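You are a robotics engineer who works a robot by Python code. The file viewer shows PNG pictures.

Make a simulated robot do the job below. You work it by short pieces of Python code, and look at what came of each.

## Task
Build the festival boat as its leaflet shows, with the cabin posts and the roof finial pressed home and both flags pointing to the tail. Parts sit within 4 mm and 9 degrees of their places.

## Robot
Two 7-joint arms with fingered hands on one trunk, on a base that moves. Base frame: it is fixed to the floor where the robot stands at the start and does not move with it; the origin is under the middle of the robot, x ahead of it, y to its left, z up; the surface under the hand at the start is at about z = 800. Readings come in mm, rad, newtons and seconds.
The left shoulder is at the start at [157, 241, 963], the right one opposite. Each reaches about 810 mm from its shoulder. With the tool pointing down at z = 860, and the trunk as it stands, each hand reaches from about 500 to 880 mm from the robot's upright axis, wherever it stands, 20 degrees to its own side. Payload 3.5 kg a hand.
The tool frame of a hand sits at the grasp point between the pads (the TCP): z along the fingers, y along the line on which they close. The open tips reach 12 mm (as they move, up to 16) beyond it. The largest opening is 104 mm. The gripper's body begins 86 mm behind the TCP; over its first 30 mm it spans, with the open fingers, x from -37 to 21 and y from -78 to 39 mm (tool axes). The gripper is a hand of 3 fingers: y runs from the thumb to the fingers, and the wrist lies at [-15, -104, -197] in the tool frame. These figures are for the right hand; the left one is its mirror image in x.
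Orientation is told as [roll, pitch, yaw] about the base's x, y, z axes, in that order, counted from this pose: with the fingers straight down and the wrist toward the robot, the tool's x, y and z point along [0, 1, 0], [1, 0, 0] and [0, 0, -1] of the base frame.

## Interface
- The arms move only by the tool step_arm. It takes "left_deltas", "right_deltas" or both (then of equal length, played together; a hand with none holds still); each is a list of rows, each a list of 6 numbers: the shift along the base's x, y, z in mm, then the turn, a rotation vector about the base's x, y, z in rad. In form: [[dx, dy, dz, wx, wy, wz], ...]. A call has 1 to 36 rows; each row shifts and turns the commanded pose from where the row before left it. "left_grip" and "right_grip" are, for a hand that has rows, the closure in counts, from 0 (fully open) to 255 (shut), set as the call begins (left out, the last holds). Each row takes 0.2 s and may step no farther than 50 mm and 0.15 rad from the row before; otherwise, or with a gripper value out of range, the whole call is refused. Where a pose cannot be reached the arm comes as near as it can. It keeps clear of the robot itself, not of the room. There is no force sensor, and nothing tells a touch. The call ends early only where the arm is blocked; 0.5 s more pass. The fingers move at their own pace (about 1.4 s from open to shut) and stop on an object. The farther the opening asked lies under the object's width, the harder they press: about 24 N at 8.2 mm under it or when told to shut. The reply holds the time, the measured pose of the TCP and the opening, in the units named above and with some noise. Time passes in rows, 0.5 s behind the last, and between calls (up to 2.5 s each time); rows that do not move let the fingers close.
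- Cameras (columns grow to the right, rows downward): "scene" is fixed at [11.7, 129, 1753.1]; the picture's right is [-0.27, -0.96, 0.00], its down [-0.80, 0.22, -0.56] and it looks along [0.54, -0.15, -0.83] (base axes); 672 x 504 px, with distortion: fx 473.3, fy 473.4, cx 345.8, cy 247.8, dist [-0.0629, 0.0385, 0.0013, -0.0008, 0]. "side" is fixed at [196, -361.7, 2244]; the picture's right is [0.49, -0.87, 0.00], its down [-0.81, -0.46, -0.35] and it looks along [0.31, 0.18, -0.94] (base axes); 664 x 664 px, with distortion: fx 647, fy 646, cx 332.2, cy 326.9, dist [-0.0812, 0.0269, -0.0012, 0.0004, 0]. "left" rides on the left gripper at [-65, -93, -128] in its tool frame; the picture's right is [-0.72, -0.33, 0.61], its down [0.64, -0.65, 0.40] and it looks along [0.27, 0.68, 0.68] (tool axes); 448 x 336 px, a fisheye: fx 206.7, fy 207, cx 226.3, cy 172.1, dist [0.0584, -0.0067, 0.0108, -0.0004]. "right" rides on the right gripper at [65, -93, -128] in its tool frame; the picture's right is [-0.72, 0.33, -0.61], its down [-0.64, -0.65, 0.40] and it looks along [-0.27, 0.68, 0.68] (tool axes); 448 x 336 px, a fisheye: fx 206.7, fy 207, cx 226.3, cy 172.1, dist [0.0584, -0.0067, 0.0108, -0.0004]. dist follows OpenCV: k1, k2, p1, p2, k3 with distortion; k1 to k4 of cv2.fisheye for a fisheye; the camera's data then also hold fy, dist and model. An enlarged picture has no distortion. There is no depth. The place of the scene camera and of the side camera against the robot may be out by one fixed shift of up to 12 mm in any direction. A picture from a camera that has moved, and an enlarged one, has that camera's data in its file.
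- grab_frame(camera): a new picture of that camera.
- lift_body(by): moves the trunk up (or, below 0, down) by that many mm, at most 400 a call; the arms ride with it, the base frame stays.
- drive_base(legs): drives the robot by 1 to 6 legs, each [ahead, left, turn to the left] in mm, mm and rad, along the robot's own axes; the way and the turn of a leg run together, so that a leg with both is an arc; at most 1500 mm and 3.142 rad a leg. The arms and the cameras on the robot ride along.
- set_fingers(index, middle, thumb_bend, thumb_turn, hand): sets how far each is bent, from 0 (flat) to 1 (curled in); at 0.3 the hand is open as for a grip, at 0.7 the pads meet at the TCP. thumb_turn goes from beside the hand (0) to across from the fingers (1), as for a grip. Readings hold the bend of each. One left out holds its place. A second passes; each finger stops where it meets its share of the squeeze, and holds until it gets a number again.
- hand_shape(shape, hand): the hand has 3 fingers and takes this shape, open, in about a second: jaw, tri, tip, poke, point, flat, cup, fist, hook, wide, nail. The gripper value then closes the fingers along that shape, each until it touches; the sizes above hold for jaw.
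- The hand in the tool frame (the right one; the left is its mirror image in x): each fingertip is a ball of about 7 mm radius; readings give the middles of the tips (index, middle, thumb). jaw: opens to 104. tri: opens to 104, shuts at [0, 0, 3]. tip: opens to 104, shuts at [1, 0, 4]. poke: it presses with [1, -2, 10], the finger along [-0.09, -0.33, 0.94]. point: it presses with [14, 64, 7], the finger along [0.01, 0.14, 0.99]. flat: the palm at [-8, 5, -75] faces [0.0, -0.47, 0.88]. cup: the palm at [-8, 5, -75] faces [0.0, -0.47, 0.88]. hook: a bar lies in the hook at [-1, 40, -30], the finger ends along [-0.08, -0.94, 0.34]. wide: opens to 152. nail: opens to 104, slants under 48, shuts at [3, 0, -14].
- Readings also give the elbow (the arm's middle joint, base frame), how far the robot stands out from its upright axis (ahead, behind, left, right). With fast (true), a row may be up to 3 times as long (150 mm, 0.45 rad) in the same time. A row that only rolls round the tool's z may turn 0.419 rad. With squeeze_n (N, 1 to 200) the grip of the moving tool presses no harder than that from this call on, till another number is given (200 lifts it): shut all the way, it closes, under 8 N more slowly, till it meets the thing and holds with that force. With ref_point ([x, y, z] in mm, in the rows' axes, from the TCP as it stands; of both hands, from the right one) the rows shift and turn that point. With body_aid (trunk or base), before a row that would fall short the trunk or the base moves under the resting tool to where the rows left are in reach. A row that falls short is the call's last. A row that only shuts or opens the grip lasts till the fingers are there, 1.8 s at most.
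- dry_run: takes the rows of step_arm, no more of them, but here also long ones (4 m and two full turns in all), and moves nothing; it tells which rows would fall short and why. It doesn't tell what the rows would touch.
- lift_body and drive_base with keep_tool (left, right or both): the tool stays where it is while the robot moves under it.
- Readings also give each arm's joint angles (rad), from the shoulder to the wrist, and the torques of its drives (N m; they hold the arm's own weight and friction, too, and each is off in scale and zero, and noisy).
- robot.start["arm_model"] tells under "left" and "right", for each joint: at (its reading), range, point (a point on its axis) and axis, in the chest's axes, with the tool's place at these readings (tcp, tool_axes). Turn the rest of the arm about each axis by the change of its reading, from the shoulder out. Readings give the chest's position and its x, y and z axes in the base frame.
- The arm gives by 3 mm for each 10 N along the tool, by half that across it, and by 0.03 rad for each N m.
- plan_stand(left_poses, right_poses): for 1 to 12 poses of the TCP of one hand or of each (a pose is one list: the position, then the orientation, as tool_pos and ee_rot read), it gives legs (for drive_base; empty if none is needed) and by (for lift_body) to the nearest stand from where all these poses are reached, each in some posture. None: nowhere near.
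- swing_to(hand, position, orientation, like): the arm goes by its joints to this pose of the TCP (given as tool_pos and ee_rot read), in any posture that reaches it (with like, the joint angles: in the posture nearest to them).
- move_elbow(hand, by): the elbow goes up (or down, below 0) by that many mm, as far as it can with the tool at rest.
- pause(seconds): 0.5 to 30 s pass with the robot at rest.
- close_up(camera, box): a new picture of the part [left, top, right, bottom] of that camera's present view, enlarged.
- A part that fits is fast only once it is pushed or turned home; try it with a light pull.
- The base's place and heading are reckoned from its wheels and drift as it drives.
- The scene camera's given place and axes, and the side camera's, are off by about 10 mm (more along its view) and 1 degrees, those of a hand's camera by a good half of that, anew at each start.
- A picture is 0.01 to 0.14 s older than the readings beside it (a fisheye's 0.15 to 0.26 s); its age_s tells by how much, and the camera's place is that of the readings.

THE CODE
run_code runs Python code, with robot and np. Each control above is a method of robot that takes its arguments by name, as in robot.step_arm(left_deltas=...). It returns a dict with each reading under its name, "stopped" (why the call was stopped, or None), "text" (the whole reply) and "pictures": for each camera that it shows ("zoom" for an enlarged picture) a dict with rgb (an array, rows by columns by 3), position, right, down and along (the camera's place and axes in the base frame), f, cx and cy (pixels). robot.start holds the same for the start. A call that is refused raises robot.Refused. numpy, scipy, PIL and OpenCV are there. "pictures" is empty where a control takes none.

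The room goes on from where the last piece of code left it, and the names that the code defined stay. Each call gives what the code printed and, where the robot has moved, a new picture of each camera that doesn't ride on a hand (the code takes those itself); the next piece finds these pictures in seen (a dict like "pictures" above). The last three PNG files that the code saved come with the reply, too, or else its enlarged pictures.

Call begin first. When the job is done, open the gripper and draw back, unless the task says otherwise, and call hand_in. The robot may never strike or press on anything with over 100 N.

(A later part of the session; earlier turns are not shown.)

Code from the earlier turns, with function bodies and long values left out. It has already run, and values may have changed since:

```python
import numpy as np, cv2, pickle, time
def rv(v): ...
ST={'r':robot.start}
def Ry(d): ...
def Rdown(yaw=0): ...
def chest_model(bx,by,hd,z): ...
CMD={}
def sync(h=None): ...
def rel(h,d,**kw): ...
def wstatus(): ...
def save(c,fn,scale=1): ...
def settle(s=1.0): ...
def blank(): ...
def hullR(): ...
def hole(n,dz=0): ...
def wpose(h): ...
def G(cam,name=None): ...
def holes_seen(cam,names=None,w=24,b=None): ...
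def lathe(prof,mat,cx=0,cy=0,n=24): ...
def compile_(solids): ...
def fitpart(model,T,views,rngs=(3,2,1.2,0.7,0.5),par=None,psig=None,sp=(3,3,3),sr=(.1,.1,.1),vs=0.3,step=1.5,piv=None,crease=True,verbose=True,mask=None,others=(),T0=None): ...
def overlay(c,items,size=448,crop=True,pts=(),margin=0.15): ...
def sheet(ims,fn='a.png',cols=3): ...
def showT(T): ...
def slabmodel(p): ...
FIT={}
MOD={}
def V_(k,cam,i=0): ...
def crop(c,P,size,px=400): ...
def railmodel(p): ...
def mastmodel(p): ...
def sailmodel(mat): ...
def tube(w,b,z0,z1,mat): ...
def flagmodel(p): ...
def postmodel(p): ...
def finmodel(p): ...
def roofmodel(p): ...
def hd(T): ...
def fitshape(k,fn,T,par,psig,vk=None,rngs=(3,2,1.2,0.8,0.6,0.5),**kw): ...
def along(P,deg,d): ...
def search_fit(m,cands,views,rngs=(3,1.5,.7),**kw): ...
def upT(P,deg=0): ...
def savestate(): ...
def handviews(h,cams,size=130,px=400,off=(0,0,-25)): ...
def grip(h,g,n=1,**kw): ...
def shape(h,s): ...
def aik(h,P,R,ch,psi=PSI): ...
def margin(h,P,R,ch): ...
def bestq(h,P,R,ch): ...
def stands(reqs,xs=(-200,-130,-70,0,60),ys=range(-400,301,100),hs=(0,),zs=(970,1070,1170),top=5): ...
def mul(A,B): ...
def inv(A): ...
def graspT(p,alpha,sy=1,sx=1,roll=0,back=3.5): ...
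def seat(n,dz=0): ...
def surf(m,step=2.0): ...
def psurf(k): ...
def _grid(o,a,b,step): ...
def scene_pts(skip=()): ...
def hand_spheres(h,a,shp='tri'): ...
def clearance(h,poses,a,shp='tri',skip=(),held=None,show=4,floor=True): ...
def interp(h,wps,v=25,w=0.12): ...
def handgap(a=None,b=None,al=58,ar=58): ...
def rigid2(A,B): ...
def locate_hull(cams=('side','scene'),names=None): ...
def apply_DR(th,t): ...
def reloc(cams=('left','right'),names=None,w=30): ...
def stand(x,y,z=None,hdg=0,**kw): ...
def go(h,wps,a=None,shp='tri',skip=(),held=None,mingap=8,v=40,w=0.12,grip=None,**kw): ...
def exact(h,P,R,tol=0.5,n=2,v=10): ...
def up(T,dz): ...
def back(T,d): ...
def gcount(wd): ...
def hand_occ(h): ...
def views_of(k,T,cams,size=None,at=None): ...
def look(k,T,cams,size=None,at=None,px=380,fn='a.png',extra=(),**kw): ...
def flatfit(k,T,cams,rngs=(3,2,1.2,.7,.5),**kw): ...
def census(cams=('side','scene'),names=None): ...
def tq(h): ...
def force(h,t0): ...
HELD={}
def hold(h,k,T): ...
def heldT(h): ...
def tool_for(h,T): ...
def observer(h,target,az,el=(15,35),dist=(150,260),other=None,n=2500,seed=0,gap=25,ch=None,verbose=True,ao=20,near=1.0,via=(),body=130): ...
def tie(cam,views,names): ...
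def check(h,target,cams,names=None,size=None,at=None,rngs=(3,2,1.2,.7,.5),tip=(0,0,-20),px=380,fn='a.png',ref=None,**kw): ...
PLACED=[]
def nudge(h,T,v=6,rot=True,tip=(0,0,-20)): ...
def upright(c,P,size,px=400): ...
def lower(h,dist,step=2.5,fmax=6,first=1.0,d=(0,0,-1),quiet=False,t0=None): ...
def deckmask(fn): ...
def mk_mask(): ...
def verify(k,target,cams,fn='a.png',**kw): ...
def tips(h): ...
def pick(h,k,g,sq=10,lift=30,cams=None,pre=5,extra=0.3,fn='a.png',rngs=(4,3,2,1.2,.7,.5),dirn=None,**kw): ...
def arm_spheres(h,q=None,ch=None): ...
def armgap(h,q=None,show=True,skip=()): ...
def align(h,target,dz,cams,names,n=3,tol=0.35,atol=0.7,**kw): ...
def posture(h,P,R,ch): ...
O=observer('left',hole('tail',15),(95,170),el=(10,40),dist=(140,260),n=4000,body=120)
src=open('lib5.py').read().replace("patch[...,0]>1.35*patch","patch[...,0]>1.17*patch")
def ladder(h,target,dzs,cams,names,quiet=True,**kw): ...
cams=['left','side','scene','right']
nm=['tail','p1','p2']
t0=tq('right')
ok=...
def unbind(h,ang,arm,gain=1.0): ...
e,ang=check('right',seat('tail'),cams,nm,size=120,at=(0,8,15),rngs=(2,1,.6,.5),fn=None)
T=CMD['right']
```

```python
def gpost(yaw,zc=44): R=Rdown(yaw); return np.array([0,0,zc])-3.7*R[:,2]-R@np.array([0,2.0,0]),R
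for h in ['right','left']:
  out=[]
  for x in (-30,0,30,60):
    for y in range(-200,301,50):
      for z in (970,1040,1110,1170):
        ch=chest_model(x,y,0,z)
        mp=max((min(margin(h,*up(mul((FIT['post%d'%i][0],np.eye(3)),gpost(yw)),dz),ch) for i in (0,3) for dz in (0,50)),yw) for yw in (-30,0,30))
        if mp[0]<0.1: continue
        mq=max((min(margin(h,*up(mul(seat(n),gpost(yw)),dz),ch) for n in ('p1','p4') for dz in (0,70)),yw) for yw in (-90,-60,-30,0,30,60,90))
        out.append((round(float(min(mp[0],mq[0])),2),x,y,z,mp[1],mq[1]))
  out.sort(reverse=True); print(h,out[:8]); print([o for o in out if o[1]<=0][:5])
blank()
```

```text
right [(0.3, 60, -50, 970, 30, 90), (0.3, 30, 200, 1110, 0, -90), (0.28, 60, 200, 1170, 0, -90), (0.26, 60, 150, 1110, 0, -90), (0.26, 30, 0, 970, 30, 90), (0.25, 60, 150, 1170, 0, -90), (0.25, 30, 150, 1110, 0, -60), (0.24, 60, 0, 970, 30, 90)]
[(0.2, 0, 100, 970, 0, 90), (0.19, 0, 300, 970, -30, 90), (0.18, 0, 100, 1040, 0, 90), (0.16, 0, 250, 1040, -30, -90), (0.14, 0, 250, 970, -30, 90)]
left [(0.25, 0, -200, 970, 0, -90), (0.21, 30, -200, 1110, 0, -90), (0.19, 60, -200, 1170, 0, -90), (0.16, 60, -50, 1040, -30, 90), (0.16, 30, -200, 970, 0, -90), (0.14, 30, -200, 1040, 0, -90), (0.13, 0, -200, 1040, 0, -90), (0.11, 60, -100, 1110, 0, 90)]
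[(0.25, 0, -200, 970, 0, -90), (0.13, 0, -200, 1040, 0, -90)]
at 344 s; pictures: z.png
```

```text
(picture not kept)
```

```python
h='right'
for y in (50,100,150,200):
  for z in (1040,1110):
    a=[(x,*max((round(float(min(margin(h,*up(mul((FIT['post%d'%i][0],np.eye(3)),gpost(yw)),dz),chest_model(x,y,0,z)) for i in (0,3) for dz in (0,50))),2),yw) for yw in (-20,0,20,40))) for x in (60,90)]
    b=[(x,*max((round(float(min(margin(h,*up(mul(seat(n),gpost(yw)),dz),chest_model(x,y,0,z)) for n in ('p1','p4') for dz in (0,70))),2),yw) for yw in (0,20,40,60))) for x in (-100,-150)]
    print(y,z,a,b)
go('right',[([470,60,1030],Rdown(60)),([520,0,1060],Rdown(20))]); go('left',[([480,440,1070],Rdown(-30))])
save(np.hstack([G('left')['rgb'],G('right')['rgb']]),'a.png'); wstatus()
```

```text
50 1040 [(60, 0.59, 20), (90, 0.7, 40)] [(-100, 0.45, 60), (-150, 0.63, 60)]
50 1110 [(60, 0.48, 20), (90, 0.62, 40)] [(-100, 0.54, 60), (-150, 0.62, 60)]
100 1040 [(60, 0.73, 20), (90, 0.83, 40)] [(-100, 0.37, 60), (-150, 0.57, 60)]
100 1110 [(60, 0.6, 20), (90, 0.76, 20)] [(-100, 0.45, 60), (-150, 0.67, 60)]
150 1040 [(60, 0.81, 20), (90, 0.88, 20)] [(-100, 0.31, 60), (-150, 0.52, 60)]
150 1110 [(60, 0.73, 0), (90, 0.86, 20)] [(-100, 0.4, 60), (-150, 0.62, 60)]
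200 1040 [(60, 0.83, 0), (90, 0.89, 20)] [(-100, 0.29, 60), (-150, 0.5, 60)]
200 1110 [(60, 0.73, -20), (90, 0.88, 0)] [(-100, 0.38, 60), (-150, 0.6, 60)]
 gaps: tail 37.1 (index @0), hull 72.0 (middle @0), floor 109.7 (middle @0)
 gaps: floor 53.2 (middle @0)
left [ 479.4   441.78 1066.38] x [0.5  0.87 0.01] y [ 0.87 -0.5  -0.  ] z [-0.    0.01 -1.  ] w 103.5 
   q [ 1.18  0.96 -0.49  2.34  1.34 -1.71  0.58] elb [ 309.81  709.09 1091.7 ]
right [ 521.2     1.18 1060.87] x [-0.34  0.94 -0.  ] y [0.94 0.34 0.  ] z [ 0. -0. -1.] w 37.9 
   q [ 1.88  1.15 -1.4   2.23  1.37 -1.3   0.76] elb [ 279.22 -274.3  1195.1 ]
base [ 60.19 231.39  -0.  ] chest [ 116.1   228.05 1170.2 ] t 348.7
at 349 s; pictures: scene, side, a.png
```

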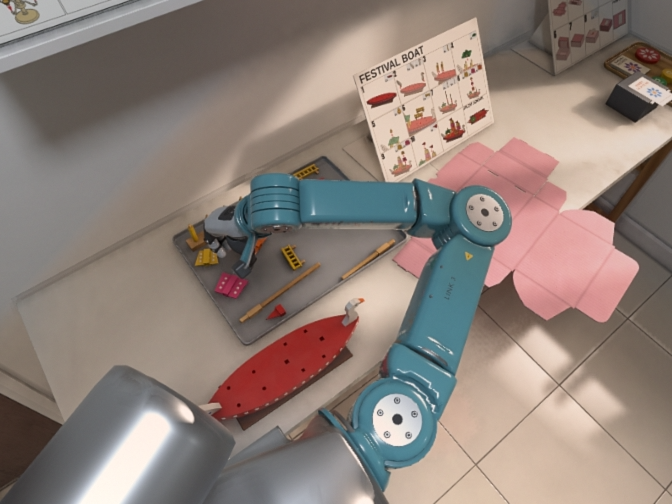

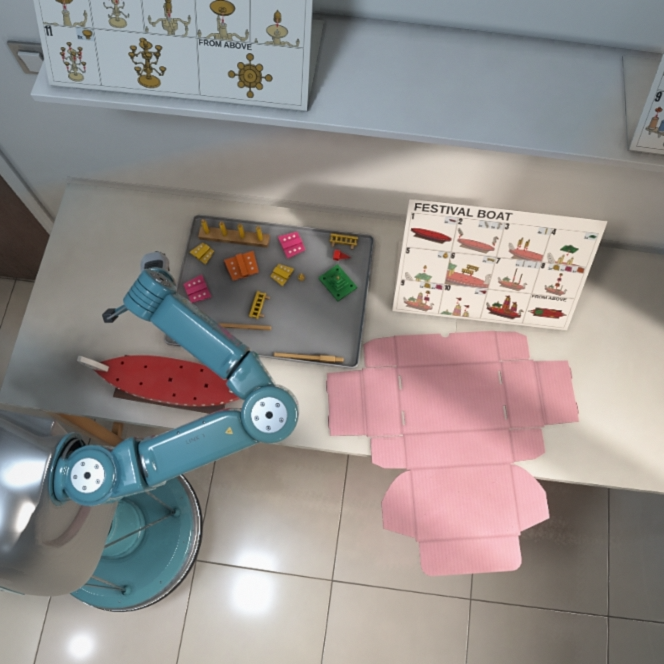

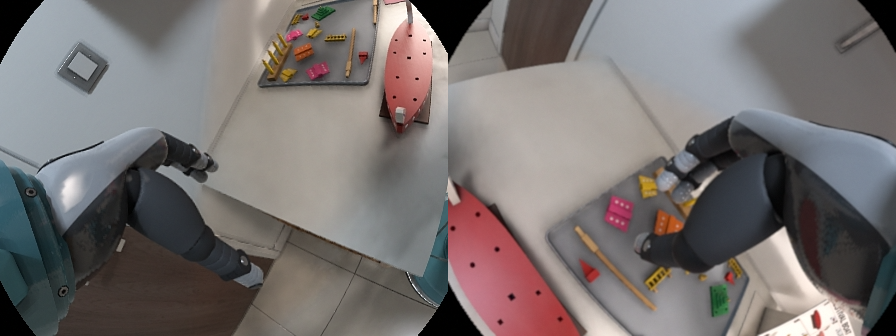

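```python
def reloc_part(cam,k,sp=(4,4,.3),size=None,rngs=(4,2.5,1.5,.8,.5),fixed=('side','scene'),fn='a.png',at=None,sr=(.003,.003,.003),px=330):
    "check with the fixed cameras that part k is where it was; then take the hand camera's offset on it as base drift"
    mk=mk_mask(); vs=views_of(k,FIT[k],fixed,size,at); ims=[]
    if vs:
        T,info=fitpart(MOD[k],FIT[k],vs,rngs=(1.5,.8,.5),sp=(2,2,.3),sr=(.01,.01,.03),mask=mk,verbose=False,vs=.1)
        print(' fixed cams:',k,T[0]-FIT[k][0],['%d/%d'%t for t in zip(info['inl'],info['nvis'])]); ims+=[overlay(v,[(MOD[k],FIT[k])],px) for v in vs]
    vs=views_of(k,FIT[k],[cam],size,at); T,info=fitpart(MOD[k],FIT[k],vs,rngs=rngs,sp=sp,sr=sr,mask=mk,verbose=False,vs=.01)
    d=FIT[k][0]-T[0]; print(' own cam: drift',d,'%d/%d'%(info['inl'][0],info['nvis'][0])); ims.append(overlay(vs[0],[(MOD[k],T)],px))
    if fn: sheet(ims,fn)
    if info['inl'][0]<0.45*info['nvis'][0] or info['inl'][0]<25: raise RuntimeError('part not found by the hand camera')
    d[2]=0; apply_DR(0,d)
for i in range(4): FIT['post%d'%i]=(FIT['post%d'%i][0],np.eye(3))
stand(60,130,1110); settle(); reloc()
grip('right',gcount(34)); k='post0'; g=gpost(10); A=mul(FIT[k],g); clearance('right',[A],24)
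go('right',[up(A,90),up(A,35)]); settle(); armgap('right')
reloc_part('right',k)
```

```text
base [ 58.26 124.6   -0.  ] chest z 1113.0
 drift at hull [0.46 0.92] 0.06 deg n 15 rms 0.76
 gaps: post0 10.7 (index @0), post1 32.6 (middle @0), rack 37.0 (index @0), y1 39.2 (thumb @0)
 gaps: post0 20.6 (index @15), post1 39.5 (middle @15), wall 56.7 (middle @12)
 arm right swan 74, hull 146, wall 174
 fixed cams: post0 [ 0.14 -0.05  0.01] ['0/85', '83/101']
 own cam: drift [ 0.77  0.6  -0.09] 146/154
at 357 s; pictures: scene, side, a.png
```

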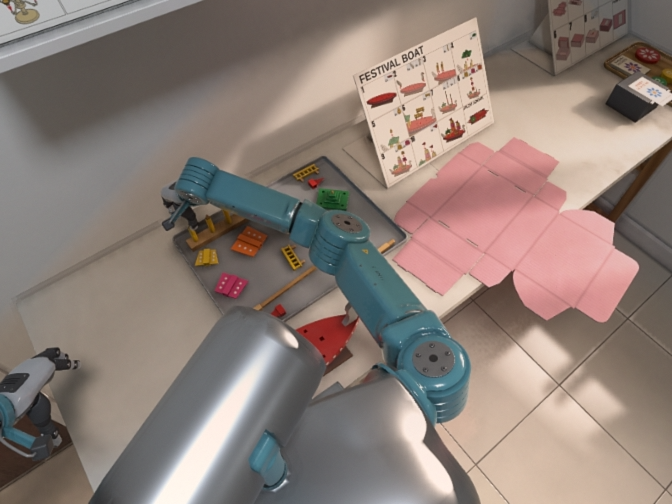

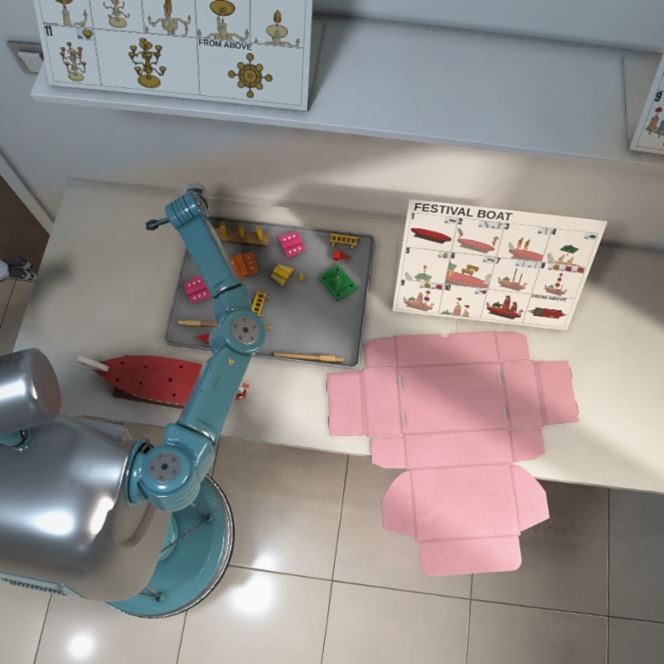

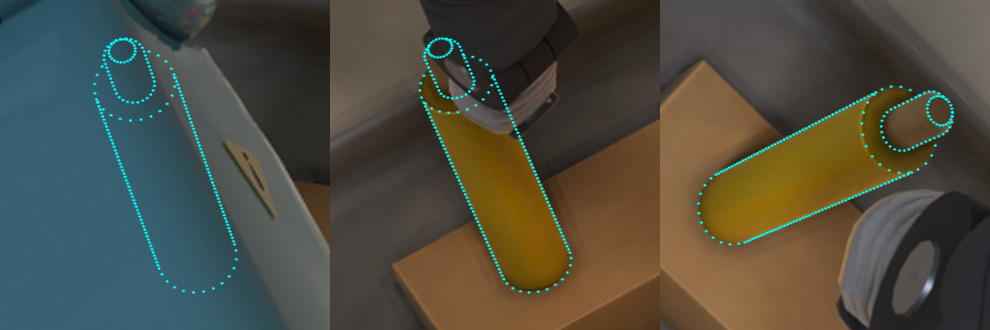

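```python
pick('right',k,g,sq=15,lift=30,extra=0,cams=['right','scene','side'],size=110,at=(0,0,22),sr=(.1,.1,.001)); print(tips('right')-FIT[k][0]); showT(FIT[k])
```

```text
at [ 0.35  1.34 -1.19] F [ 0.07  0.01 -0.15] tips z [862.56 863.01 863.51]
 closed 4.5 [[9.1, 5.9, 3.8], [-8.3, 7.9, 3.9], [1.4, -11.6, 1.8]] F [ 0.93 -0.82 -0.02]
 lifted 7.0 [[8.6, 5.4, 3.1], [-8.6, 7.3, 2.7], [1.1, -10.9, 1.7]]
 fit inl ['ri 87/123', 'sc 49/63', 'si 0/38'] sd [0.78 0.31 0.87] [0.17 0.39 0.06] shift [0.17 0.17 0.  ]
 post0 moved [-2.84  0.43  1.32] turn [ 0.68  2.03 -0.  ]
[[ 5.32  9.53 42.08]
 [10.2  -7.08 42.52]
 [-9.41 -0.7  43.54]]
  P [780.41  20.75 851.17] x [0.999, 0.001, -0.037] y [0.0, 1.0, 0.014] z [0.037, -0.014, 0.999]
at 367 s; pictures: scene, side, a.png
```

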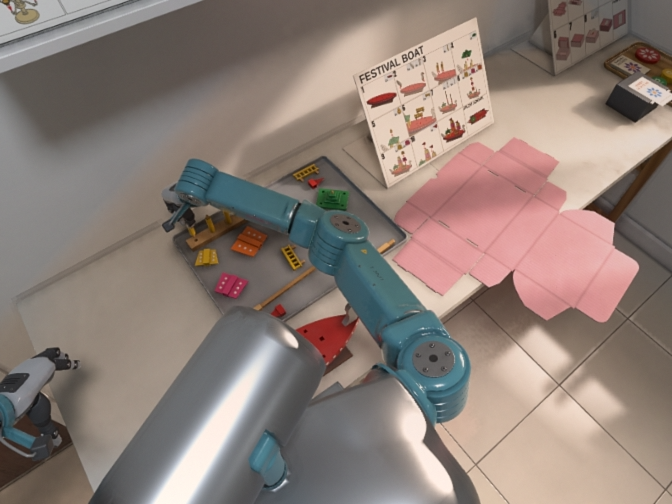

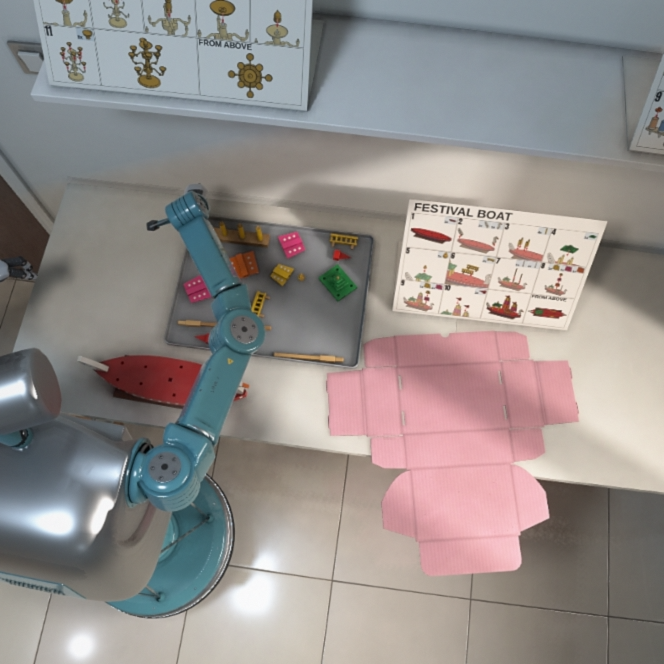

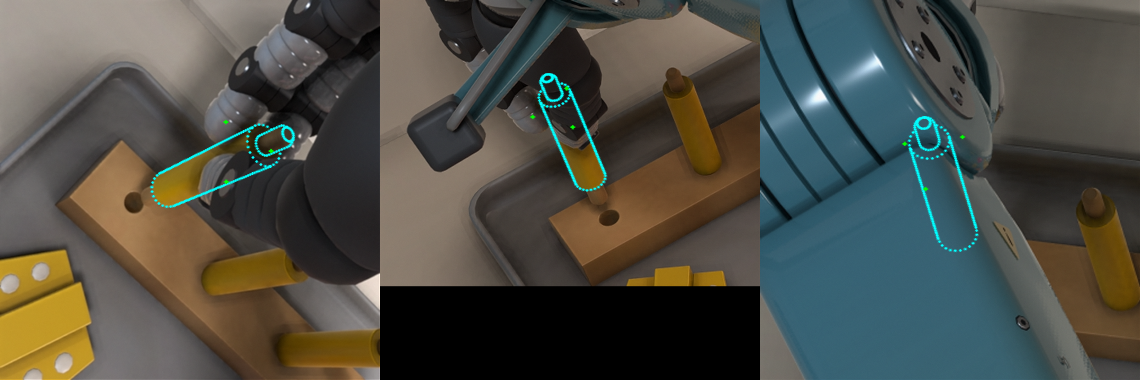

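```python
go('right',[up(wpose('right'),70),([640,40,1000],Rdown(30))],held=HELD['right'])
stand(-140,130); settle(); locate_hull(); reloc()
def postseat(n): return hole(n),heldT('right')[1]
def sym_target(h,P,R0t=np.eye(3)):
    "upright target that keeps the held part's present turn about z"
    R=heldT(h)[1]; k=np.cross(R[:,2],[0,0,1]); return np.asarray(P,float),rv(k/(np.linalg.norm(k)+1e-12)*np.arcsin(np.linalg.norm(k)))@R
n='p3'; go('right',[(hole(n)+[0,0,140],Rdown(55))],held=HELD['right'])
tg=sym_target('right',hole(n)); B=tool_for('right',up(tg,26)); go('right',[B],held=HELD['right'],v=15); settle(); FIT[k]=heldT('right')
O=observer('left',hole(n,25),(110,200),el=(12,35),dist=(140,230),n=3000)
go('left',[O]); settle(); armgap('left'); armgap('right')
vs=views_of(k,FIT[k],['left','right','side','scene'],100,(0,0,18))
def postmodel2(p):
    return postmodel([5.95,52,2.95,10])+[lathe([(p[0]-p[2],-p[1]),(p[0],-p[1]+p[3]),(p[0],0)],'wood')]
T,info=fitpart(postmodel2,FIT[k],vs,rngs=(4,3,2,1.2,.7,.5),par=[3.5,12,1,1.5],psig=[.5,3,.4,.5],mask=mk_mask(),sr=(.1,.1,.001),step=.7); print(info['par'],info['psd']); showT(T)
M2=compile_(postmodel2(info['par'])); sheet([overlay(v,[(M2,(T[0]+s,T[1]))],380,pts=[hole(n)]) for v,s in zip(vs,info['sh'])],cols=4)
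```

```text
gaps: rack 31.0 (part @0), post1 32.2 (middle @0), y1 41.4 (part @0)
 base [-145.58  128.21    0.01] chest z 1110.0
 hull moved [ 0.03 -0.02] 0.00 deg n 12 rms 0.02
 drift at hull [ 1.84 -1.68] -0.05 deg n 18 rms 0.24
 gaps: tail 118.3 (part @4), floor 144.6 (part @4)
 gaps: hull 26.0 (part @3), floor 76.1 (part @3), tail 83.3 (part @3)
 observer [446.17 248.36 875.65] az,el [123.04  29.5 ] d 222 margin 0.55 rot 0.28
 gaps: floor 51.3 (thumb @10), tail 57.2 (thumb @10), hull 69.9 (thumb @10)
 arm left tail 150, floor 170, hull 201
 arm right swan 124, hull 178, floor 198
 fit inl ['le 101/245', 'ri 157/221', 'si 0/0', 'sc 131/202'] sd [0.22 0.2  0.27] [0.07 0.1  0.06] shift [0.35 0.26 0.   0.14]
[3.19 4.25 1.08 1.62] [0.49 1.   0.39 0.49]
  P [408.21  69.8  874.71] x [0.706, 0.703, -0.08] y [-0.704, 0.71, 0.018] z [0.07, 0.043, 0.997]
at 380 s; pictures: scene, side, a.png
```

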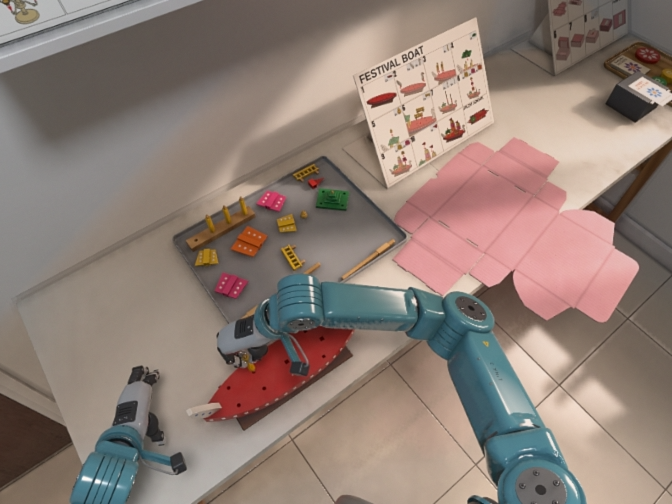

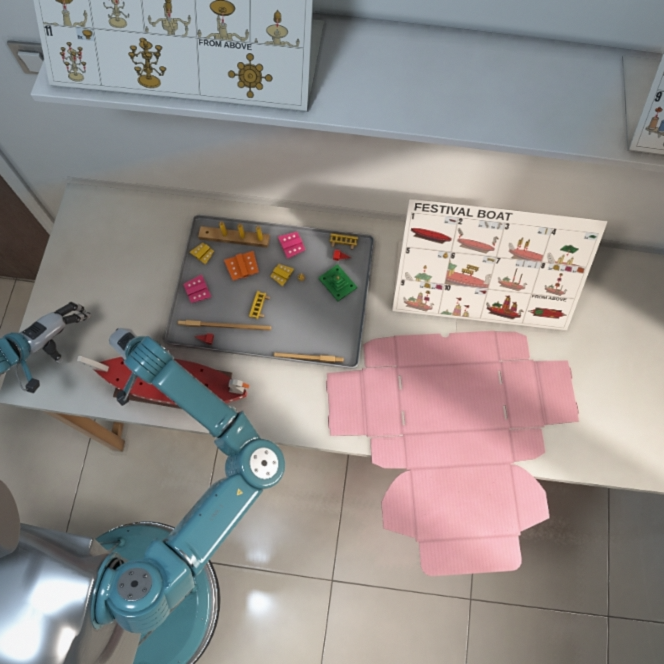

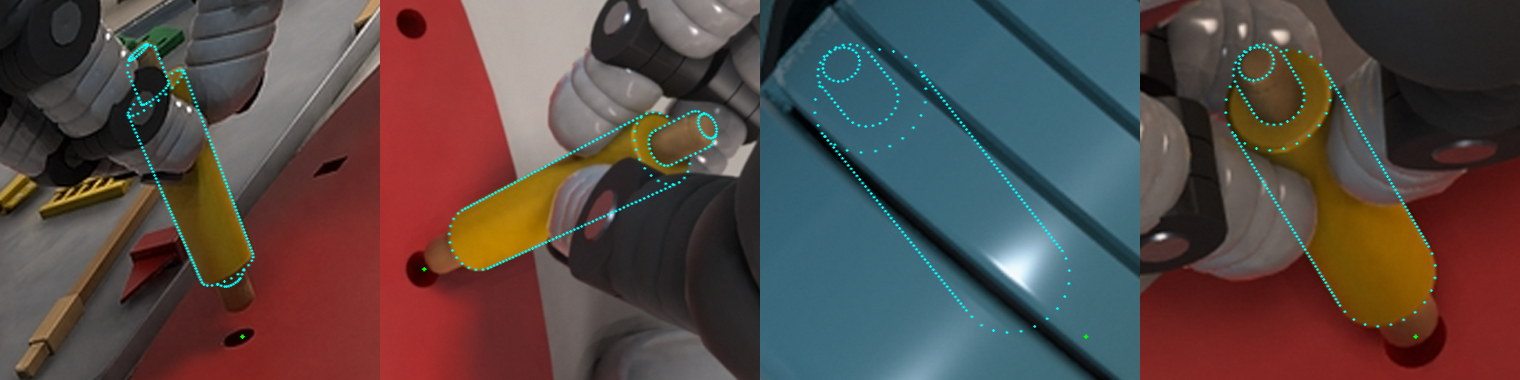

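```python
src=open('lib6.py').read().replace("wood=(31,11,.3)","wood=(28,16,.28)"); open('lib6.py','w').write(src)
exec(src[src.index('def matp'):src.index('def measure')])
T,info=fitpart(postmodel2,T,vs,rngs=(2,1.5,1,.7,.5),par=[3.5,12,1,1.5],psig=[.5,1.5,.4,.5],mask=mk_mask(),sr=(.1,.1,.001),step=.7); print(info['par'],info['psd']); showT(T)
M2=compile_(postmodel2(info['par'])); sheet([upright(vs[0],T[0],40,380)]+[overlay(v,[(M2,(T[0]+s,T[1]))],380,pts=[hole(n)]) for v,s in zip(vs[:2],info['sh'])],cols=4)
print(ST['r']['right_fingertips'])
```

```text
fit inl ['le 128/274', 'ri 185/249', 'si 0/0', 'sc 147/221'] sd [0.22 0.2  0.27] [0.06 0.09 0.06] shift [0.35 0.26 0.   0.13]
[ 3.45 13.83  1.02  1.27] [0.06 0.52 0.4  0.47]
  P [408.18  69.81 874.7 ] x [0.706, 0.703, -0.08] y [-0.704, 0.71, 0.019] z [0.07, 0.043, 0.997]
[[9.9, 5.7, 4.2], [-7.8, 8.6, 4.1], [0.7, -8.8, 1.8]]
at 380 s; pictures: a.png
```

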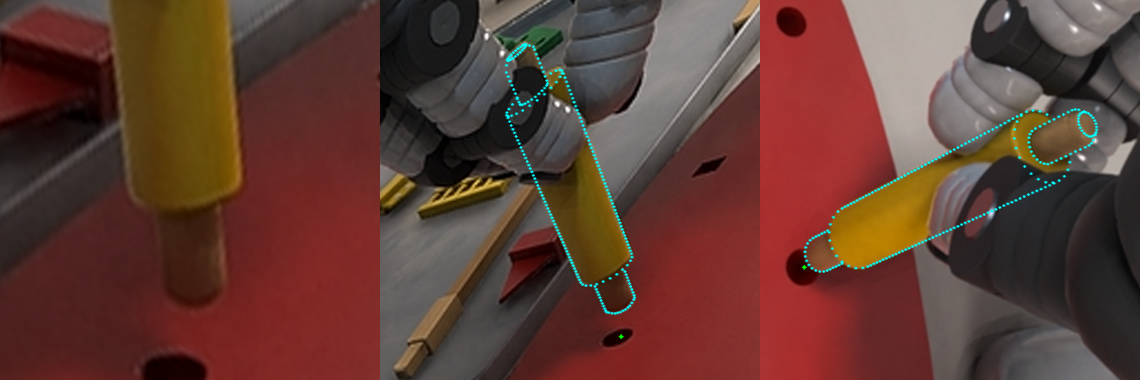

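```python
MP=compile_(postmodel2([3.47,14,1,1.3]))
for i in range(4): MOD['post%d'%i]=MP
hold('right',k,T); FIT[k]=T
def ladder(h,target,dzs,cams,names,quiet=True,sym=False,extra=2,tol=0.45,**kw):
    import io,contextlib
    dzs=list(dzs); i=0
    while i<len(dzs):
        dz=dzs[i]
        if sym: target=sym_target(h,target[0])
        nudge(h,up(target,dz),tip=kw.get('tip',(0,0,-20)),v=3)
        last=i==len(dzs)-1; buf=io.StringIO(); k2=dict(kw)
        if not last: k2['fn']=None
        with contextlib.redirect_stdout(buf): e,ang=check(h,target,cams,names,rngs=(2.5,1.5,1,.7,.5),**k2)
        if last and extra>0 and np.linalg.norm(e[:2])>tol: dzs.append(dz); extra-=1; last=False
        print(buf.getvalue().rstrip() if last or not quiet else ' dz %.1f tip %s ang %s'%(dz,e,ang)); i+=1
    armgap(h); return e,ang
PK=dict(size=100,at=(0,0,18),tip=(0,0,-14),sr=(.1,.1,.001),step=.8)
cams=['left','right','scene']; nm=['p1','p2','p3','p4','main']
e,ang=ladder('right',seat(n),[21,18,16,14.9],cams,nm,sym=True,**PK); print(ST['r']['right_fingertips'])
```

```text
dz 21.0 tip [ 0.58  0.12 22.79] ang [ 0.11 -0.16  0.02]
 dz 18.0 tip [ 0.48  0.32 17.62] ang [ 0.09 -0.13  0.02]
 dz 16.0 tip [ 0.18 -0.13 15.07] ang [-0.31  0.15  0.04]
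 dz 14.9 tip [-0.02 -0.49 15.12] ang [ 0.06 -0.15 -0.05]
 tie left ['p1', 'p2', 'p4', 'main'] [-0.69 -0.38  0.14]
 tie right ['p1', 'p2', 'p4', 'main'] [-0.04  0.06 -0.15]
 fit inl ['le 101/230', 'ri 131/204', 'sc 106/167'] sd [0.12 0.1  0.17] [0.07 0.09 0.06] shift [0.06 0.01 0.04]
 in hand shifted [-0.1   0.06 -0.33] [-0.01  0.05  0.  ] 
 TIP-target [-0.01 -0.37 15.13] ang [ 0.06 -0.14  0.  ]
 arm right swan 121, hull 173, floor 191
[[9.9, 5.7, 4.2], [-7.8, 8.6, 4.1], [0.7, -8.8, 1.8]]
at 387 s; pictures: scene, side, a.png
```

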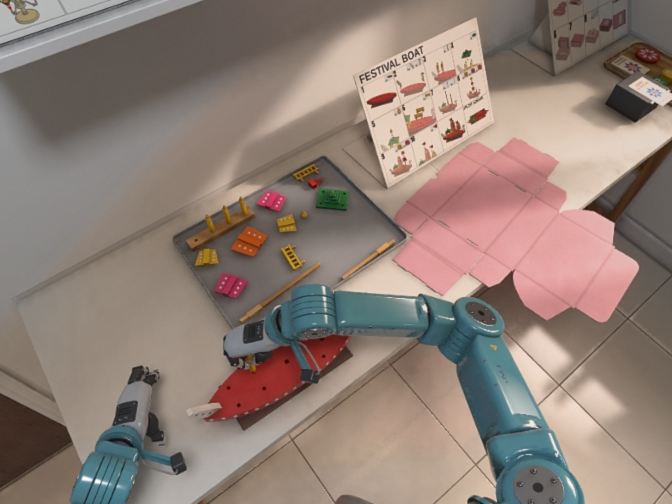

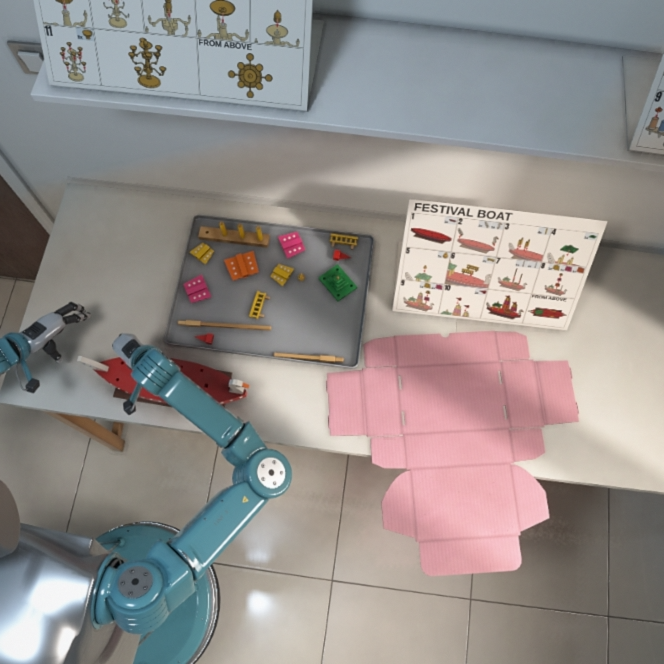

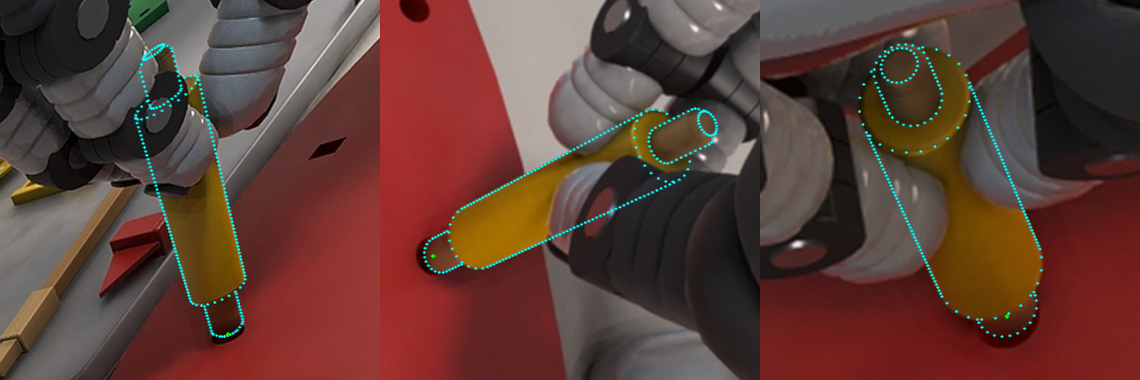

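```python
t0=tq('right'); ok,d=lower('right',15.5,step=1.5,fmax=5,t0=t0)
e,ang=check('right',sym_target('right',hole(n)),cams,nm,rngs=(3,2,1,.6,.5),**PK); print(ST['r']['right_fingertips'])
```

```text
lower 1.5:[-0.7, -0.8, 0.5] 3.0:[-0.6, -0.6, 0.9] 4.5:[-0.6, -0.6, 0.7] 6.0:[-0.2, -0.1, 0.2] 7.5:[-0.4, -0.3, 0.6] 9.0:[-0.4, -0.3, 0.5] 10.5:[-0.0, -0.1, 0.4] 12.0:[-0.4, -0.4, 0.9] 13.5:[-0.3, -0.3, 0.8] 15.0:[-0.3, -0.3, 0.7] 15.5:[0.1, -0.3, 0.5]
 moved [  0.23   0.21 -14.44] cmd 15.5 F [ 0.22 -0.04  0.05]
 tie left ['p1', 'p2', 'p4', 'main'] [-0.68 -0.39  0.12]
 tie right ['p1', 'p2', 'p4', 'main'] [-0.52  0.15  0.21]
 fit inl ['le 72/195', 'ri 95/180', 'sc 83/152'] sd [0.13 0.1  0.17] [0.1  0.13 0.06] shift [0.02 0.01 0.01]
 in hand shifted [-0.48 -0.08  0.34] [-0.27 -0.06 -0.  ] 
 TIP-target [-0.25 -0.31  1.03] ang [-0.21 -0.2   0.  ]
[[9.9, 5.7, 4.2], [-7.8, 8.6, 4.1], [0.7, -8.8, 1.8]]
at 392 s; pictures: scene, side, a.png
```

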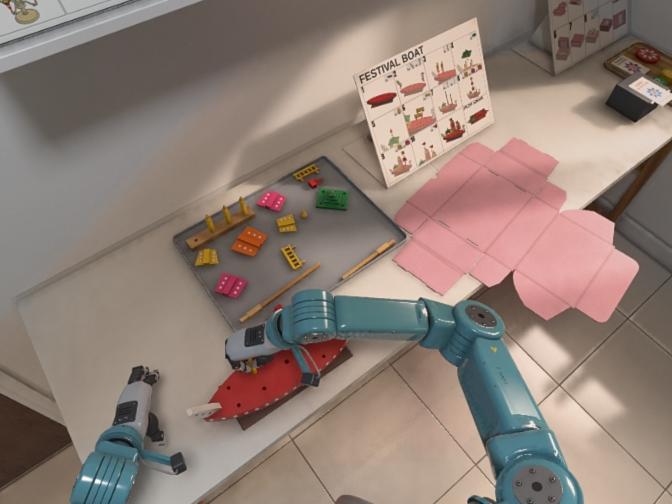

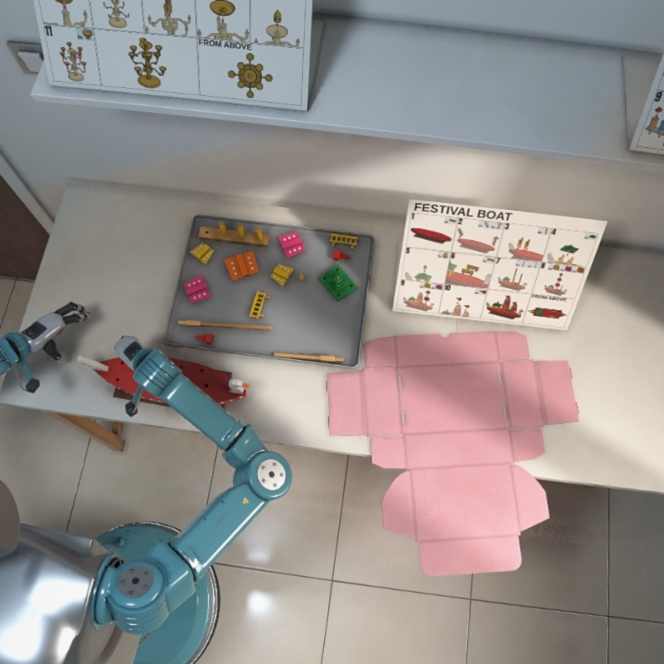

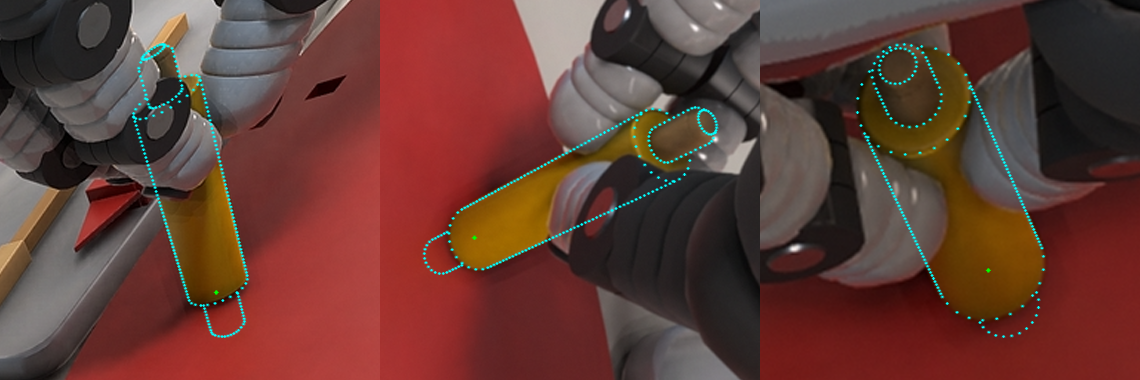

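```python
ok,d=lower('right',10,step=1.0,fmax=18,t0=t0)
e,ang=check('right',sym_target('right',hole(n)),cams,nm,rngs=(4,3,2,1,.6,.5),**PK); print(ST['r']['right_fingertips'])
```

```text
!! off:  [2.55 0.51 8.69] 0.011
time_s: 395.9
left_tool_pos: [322.9, 394.2, 876.4]
left_ee_rot: [-0.033, -0.234, 0.013]
left_gripper_width: 103.5
left_shape: jaw
left_bend: [0.3, 0.3, 0.3, 0.97]
left_fingertips: [[-6.6, 58.2, 3.9], [11.7, 58.9, 3.2], [0.0, -59.1, 2.8]]
left_joint angles: [1.028, 0.599, -0.82, 1.965, 0.574, -1.251, 0.627]
left_joint torques: [14.7, 1.77, 6.2, 3.3, -0.35, 0.6, 0.0]
left_elbow: [-47.5, 547.7, 937.6]
right_tool_pos: [355.2, 213.4, 895.1]
right_ee_rot: [-0.058, -0.112, 1.331]
right_gripper_width: 4.5
right_shape: tri
right_bend: [0.7, 0.7, 0.67, 1.0]
right_fingertips: [[9.9, 5.7, 4.2], [-7.7, 6.8
Traceback (most recent call last):
  File "code70", line 2, in <module>
    ok,d=lower('right',10,step=1.0,fmax=18,t0=t0)
         ~~~~~^^^^^^^^^^^^^^^^^^^^^^^^^^^^^^^^^^^
  File "code46", line 7, in lower
    s=min(step,dist-done); rel(h,d*s,v=1.5); done+=s; F=force(h,t0); log.append('%.1f:%s'%(done,np.round(F,1).tolist()))
                           ~~~^^^^^^^^^^^^^
RuntimeError: move fell short
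at 396 s; pictures: scene, side
```

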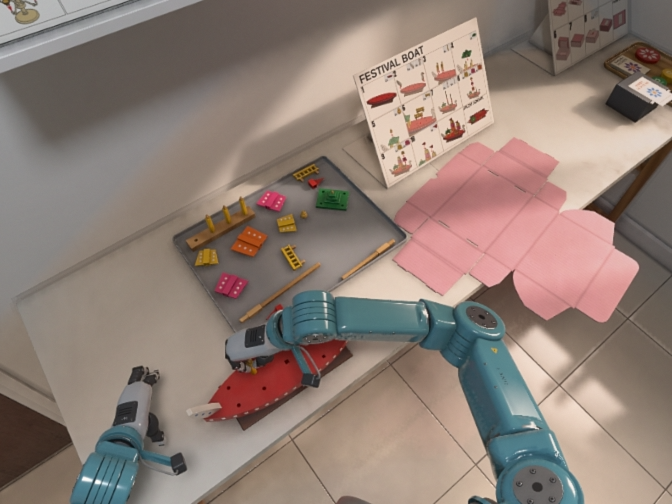

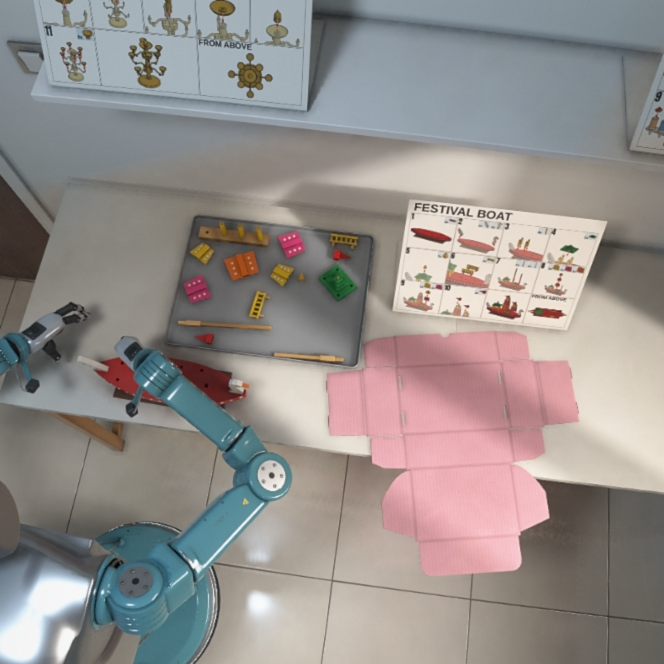

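```python
src=open('lib2.py').read().replace("np.linalg.norm(e)>8 or ea>0.06","np.linalg.norm(e)>ST.get('tol',8) or ea>0.06"); open('lib2.py','w').write(src)
exec(src[src.index('def play'):src.index('def move(')])
print(force('right',t0),tq('right')-t0); settle(.5); print(force('right',t0))
e,ang=check('right',sym_target('right',hole(n)),cams,nm,rngs=(4,3,2,1,.6,.5),**PK); print(ST['r']['right_fingertips']); print(ST['r']['text'][-200:])
```

```text
[-1.43 -2.1  12.94] [-4.86  0.57 -5.75 -1.68  0.06 -1.11 -0.11]
[-0.58 -1.56 12.19]
 tie left ['p1', 'p2', 'p4', 'main'] [-1.03 -0.74  0.33]
 tie right ['p1', 'p2', 'p4', 'main'] [-0.54 -0.11 -0.12]
 fit inl ['le 80/184', 'ri 90/167', 'sc 79/142'] sd [0.14 0.1  0.17] [0.1  0.15 0.06] shift [0.03 0.05 0.01]
 in hand shifted [-0.82 -0.83  0.92] [-0.33  0.76 -0.  ] 
 TIP-target [ 0.   -0.09  0.16] ang [-0.27  0.1   0.  ]
[[9.9, 5.7, 4.2], [-7.7, 6.8, 2.9], [0.7, -8.8, 1.8]]
ading: [-181.6, 67.9, 0.382]
stands out: [660.0, 240.0, 467.0, 463.0]
chest position: [-107.8, 99.8, 1110.9]
chest axes: [[0.9065, 0.363, -0.2155], [-0.3718, 0.9283, 0.0001], [0.2001, 0.0801, 0.9765]]
at 396 s; pictures: scene, side, a.png
```

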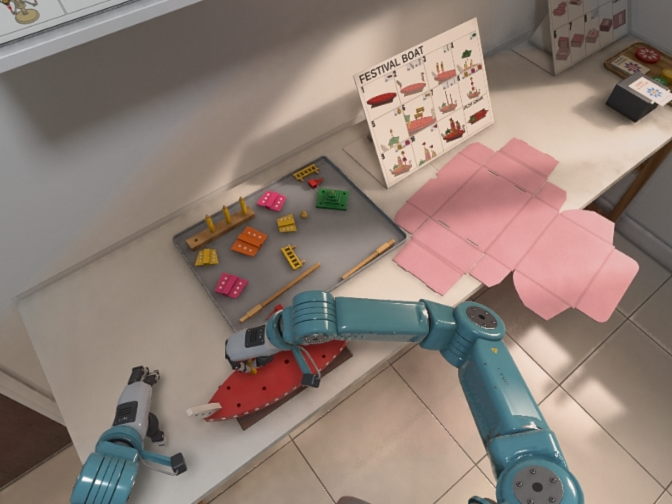

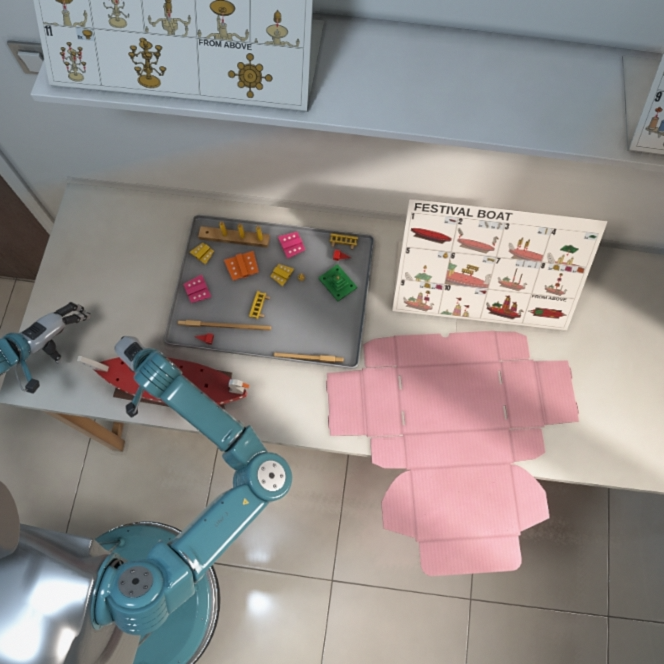

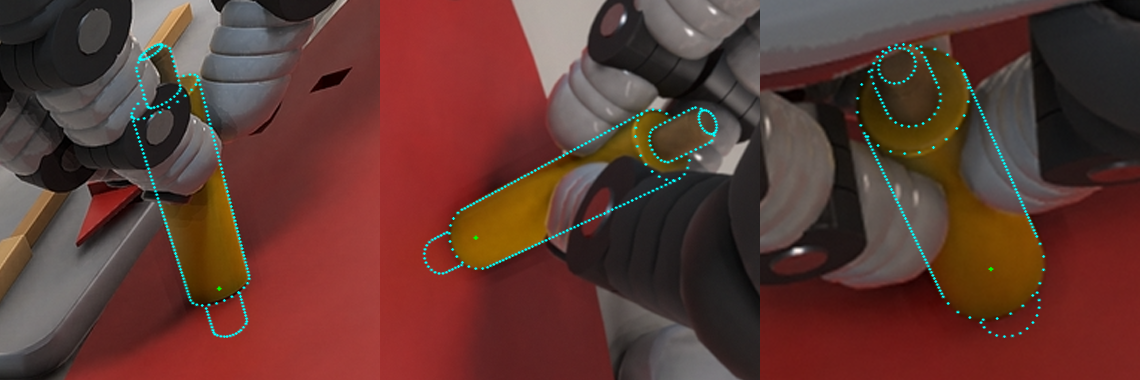

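```python
ST['tol']=30; P0=wpose('right')[0]
for i in range(7):
    rel('right',[0,0,2.0 if i<5 else 1.5],v=2); print(i,wpose('right')[0]-P0,force('right',t0))
settle(.5)
e,ang=check('right',sym_target('right',hole(n)),cams,None,rngs=(4,3,2,1,.6,.5),**PK); print(ST['r']['right_fingertips'],force('right',t0))
print([(a,(p-hole(a))[:2]) for a,p,_ in holes_seen('scene',['p1','p2','p4','main','fore','r3'])])
```

```text
0 [-0.95 -0.3   0.19] [2.93 0.42 7.25]
1 [-1.79 -0.59 -0.01] [3.4  1.08 5.55]
2 [-1.86 -0.59  0.18] [2.1  1.59 4.35]
3 [-1.78 -1.01  0.73] [ 1.91 -0.2   1.97]
4 [-1.72 -1.11  1.08] [2.32 1.55 0.4 ]
5 [-1.58 -0.78  0.41] [ 2.14 -0.25 -0.5 ]
6 [-2.04  0.44  0.98] [-0.26 -0.63 -4.32]
 fit inl ['le 74/180', 'ri 86/168', 'sc 76/140'] sd [0.27 0.14 0.46] [0.11 0.15 0.06] shift [0.21 0.61 0.04]
 in hand shifted [ 0.96  0.32 -1.17] [ 0.55 -0.39 -0.  ] 
 TIP-target [-1.28  0.39  0.26] ang [-0.03  0.23  0.  ]
[[9.9, 5.7, 4.2], [-8.3, 7.8, 3.4], [2.3, -8.2, 1.6]] [-0.61 -0.38 -5.08]
[('p1', array([-1.39,  0.34])), ('p2', array([-1.4,  0.1])), ('p4', array([-1.09,  0.08])), ('main', array([-0.75,  0.21]))]
at 400 s; pictures: scene, side, a.png
```

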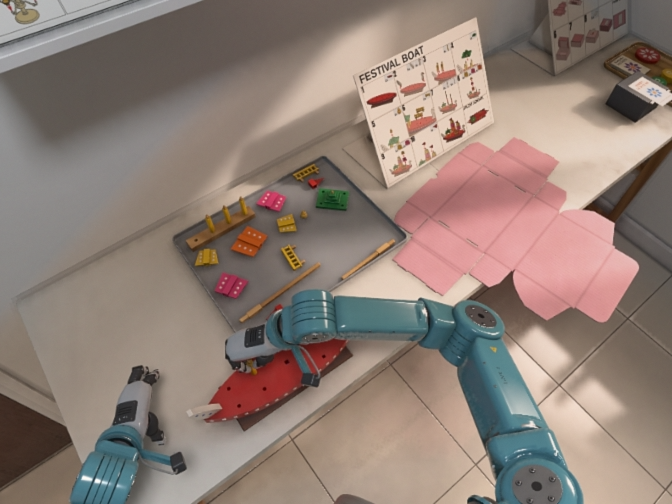

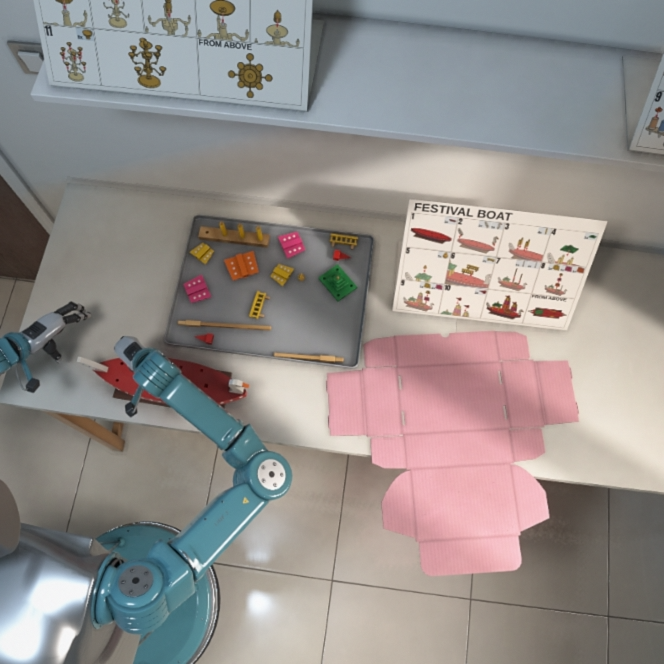

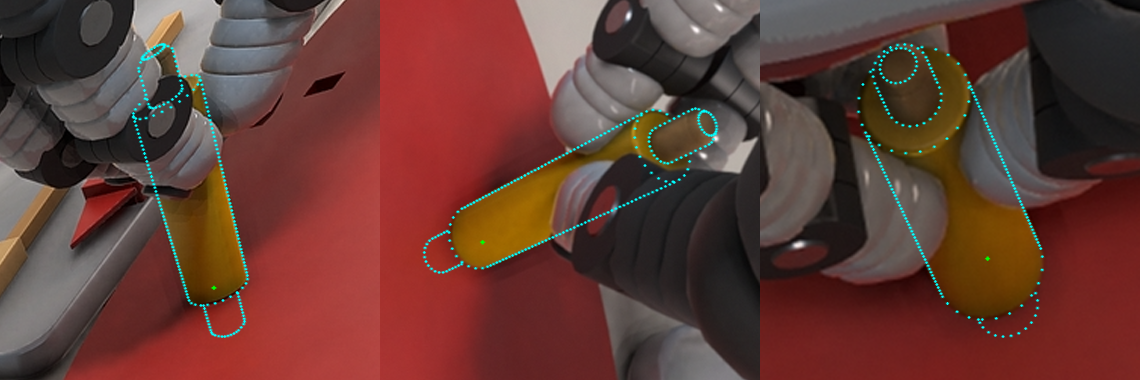

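```python
def release(h,wd=30,n=2):
    grip(h,gcount(wd),n=n); k=HELD.pop(h)[0]; ST['tol']=8; sync(h); return k
def reseat():
    for k,(n,dz) in SEAT.items(): FIT[k]=(hole(n,dz),hullR()@SEATR.get(k,np.eye(3)))
SEAT={'swan':('head',0),'tail':('tail',0)}; SEATR={}
rel('right',[0,0,-3]); release('right'); PLACED.append(k); SEAT[k]=(n,0); reseat()
go('right',[up(CMD['right'],60),([460,-40,1000],Rdown(30))],mingap=0,v=20); go('left',[([300,330,1020],Rdown(-30))]); settle()
locate_hull(); reseat(); verify(k,seat(n),['side','scene'],rngs=(2,1,.6,.5),sr=(.1,.1,.001),fn='b.png'); savestate()
def fetch_post(k):
    stand(60,130); settle(); reloc()
    grip('right',gcount(30)); g=gpost(10); A=mul(FIT[k],g)
    go('right',[up(A,90),up(A,35)]); settle(); armgap('right')
    reloc_part('right',k,fn=None)
    pick('right',k,g,sq=15,lift=32,extra=0,cams=['right','scene','side'],size=110,at=(0,0,22),sr=(.1,.1,.001))
fetch_post('post1')
```

```text
gaps: post0 7.4 (middle @0), hull 32.2 (thumb @0), tail 67.9 (index @0)
 gaps: floor 51.1 (thumb @0), tail 55.7 (thumb @0), hull 68.6 (thumb @0)
 hull moved [-0.73  0.29] 0.33 deg n 15 rms 0.02
 fit inl ['si 76/147', 'sc 81/147'] sd [0.46 0.32 0.94] [0.38 0.57 0.06] shift [0.03 0.03]
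 post0 moved [-0.02 -0.01  0.19] turn [-0.06  0.02 -0.  ]
 base [ 64.94 134.22   0.01] chest z 1110.0
 drift at hull [-1.35  0.11] -0.11 deg n 9 rms 0.10
 gaps: post1 18.4 (index @9), post2 37.7 (middle @9), wall 57.3 (middle @6)
 arm right swan 68, hull 138, rim 172
 fixed cams: post1 [0.05 0.07 0.02] ['0/76', '108/136']
 own cam: drift [-0.83  0.11 -0.14] 142/166
 at [0.63 0.53 0.69] F [ 0.09 -0.06 -0.1 ] tips z [864.66 864.29 865.3 ]
 closed 2.3 [[10.1, 9.7, 3.5], [-8.4, 1.8, 1.8], [-1.2, -5.3, 1.6]] F [ 0.45  0.71 -0.02]
 lifted 0.6 [[10.5, 9.8, 5.4], [-9.7, 4.0, 2.5], [0.8, -6.1, 2.1]]
 fit inl ['ri 106/144', 'sc 88/136', 'si 0/36'] sd [0.58 0.26 0.71] [0.1  0.28 0.06] shift [0.23 0.21 0.  ]
 post1 moved [-1.25 -0.33  2.24] turn [-4.33  4.13  0.  ]
at 424 s; pictures: scene, side, b.png, a.png
```

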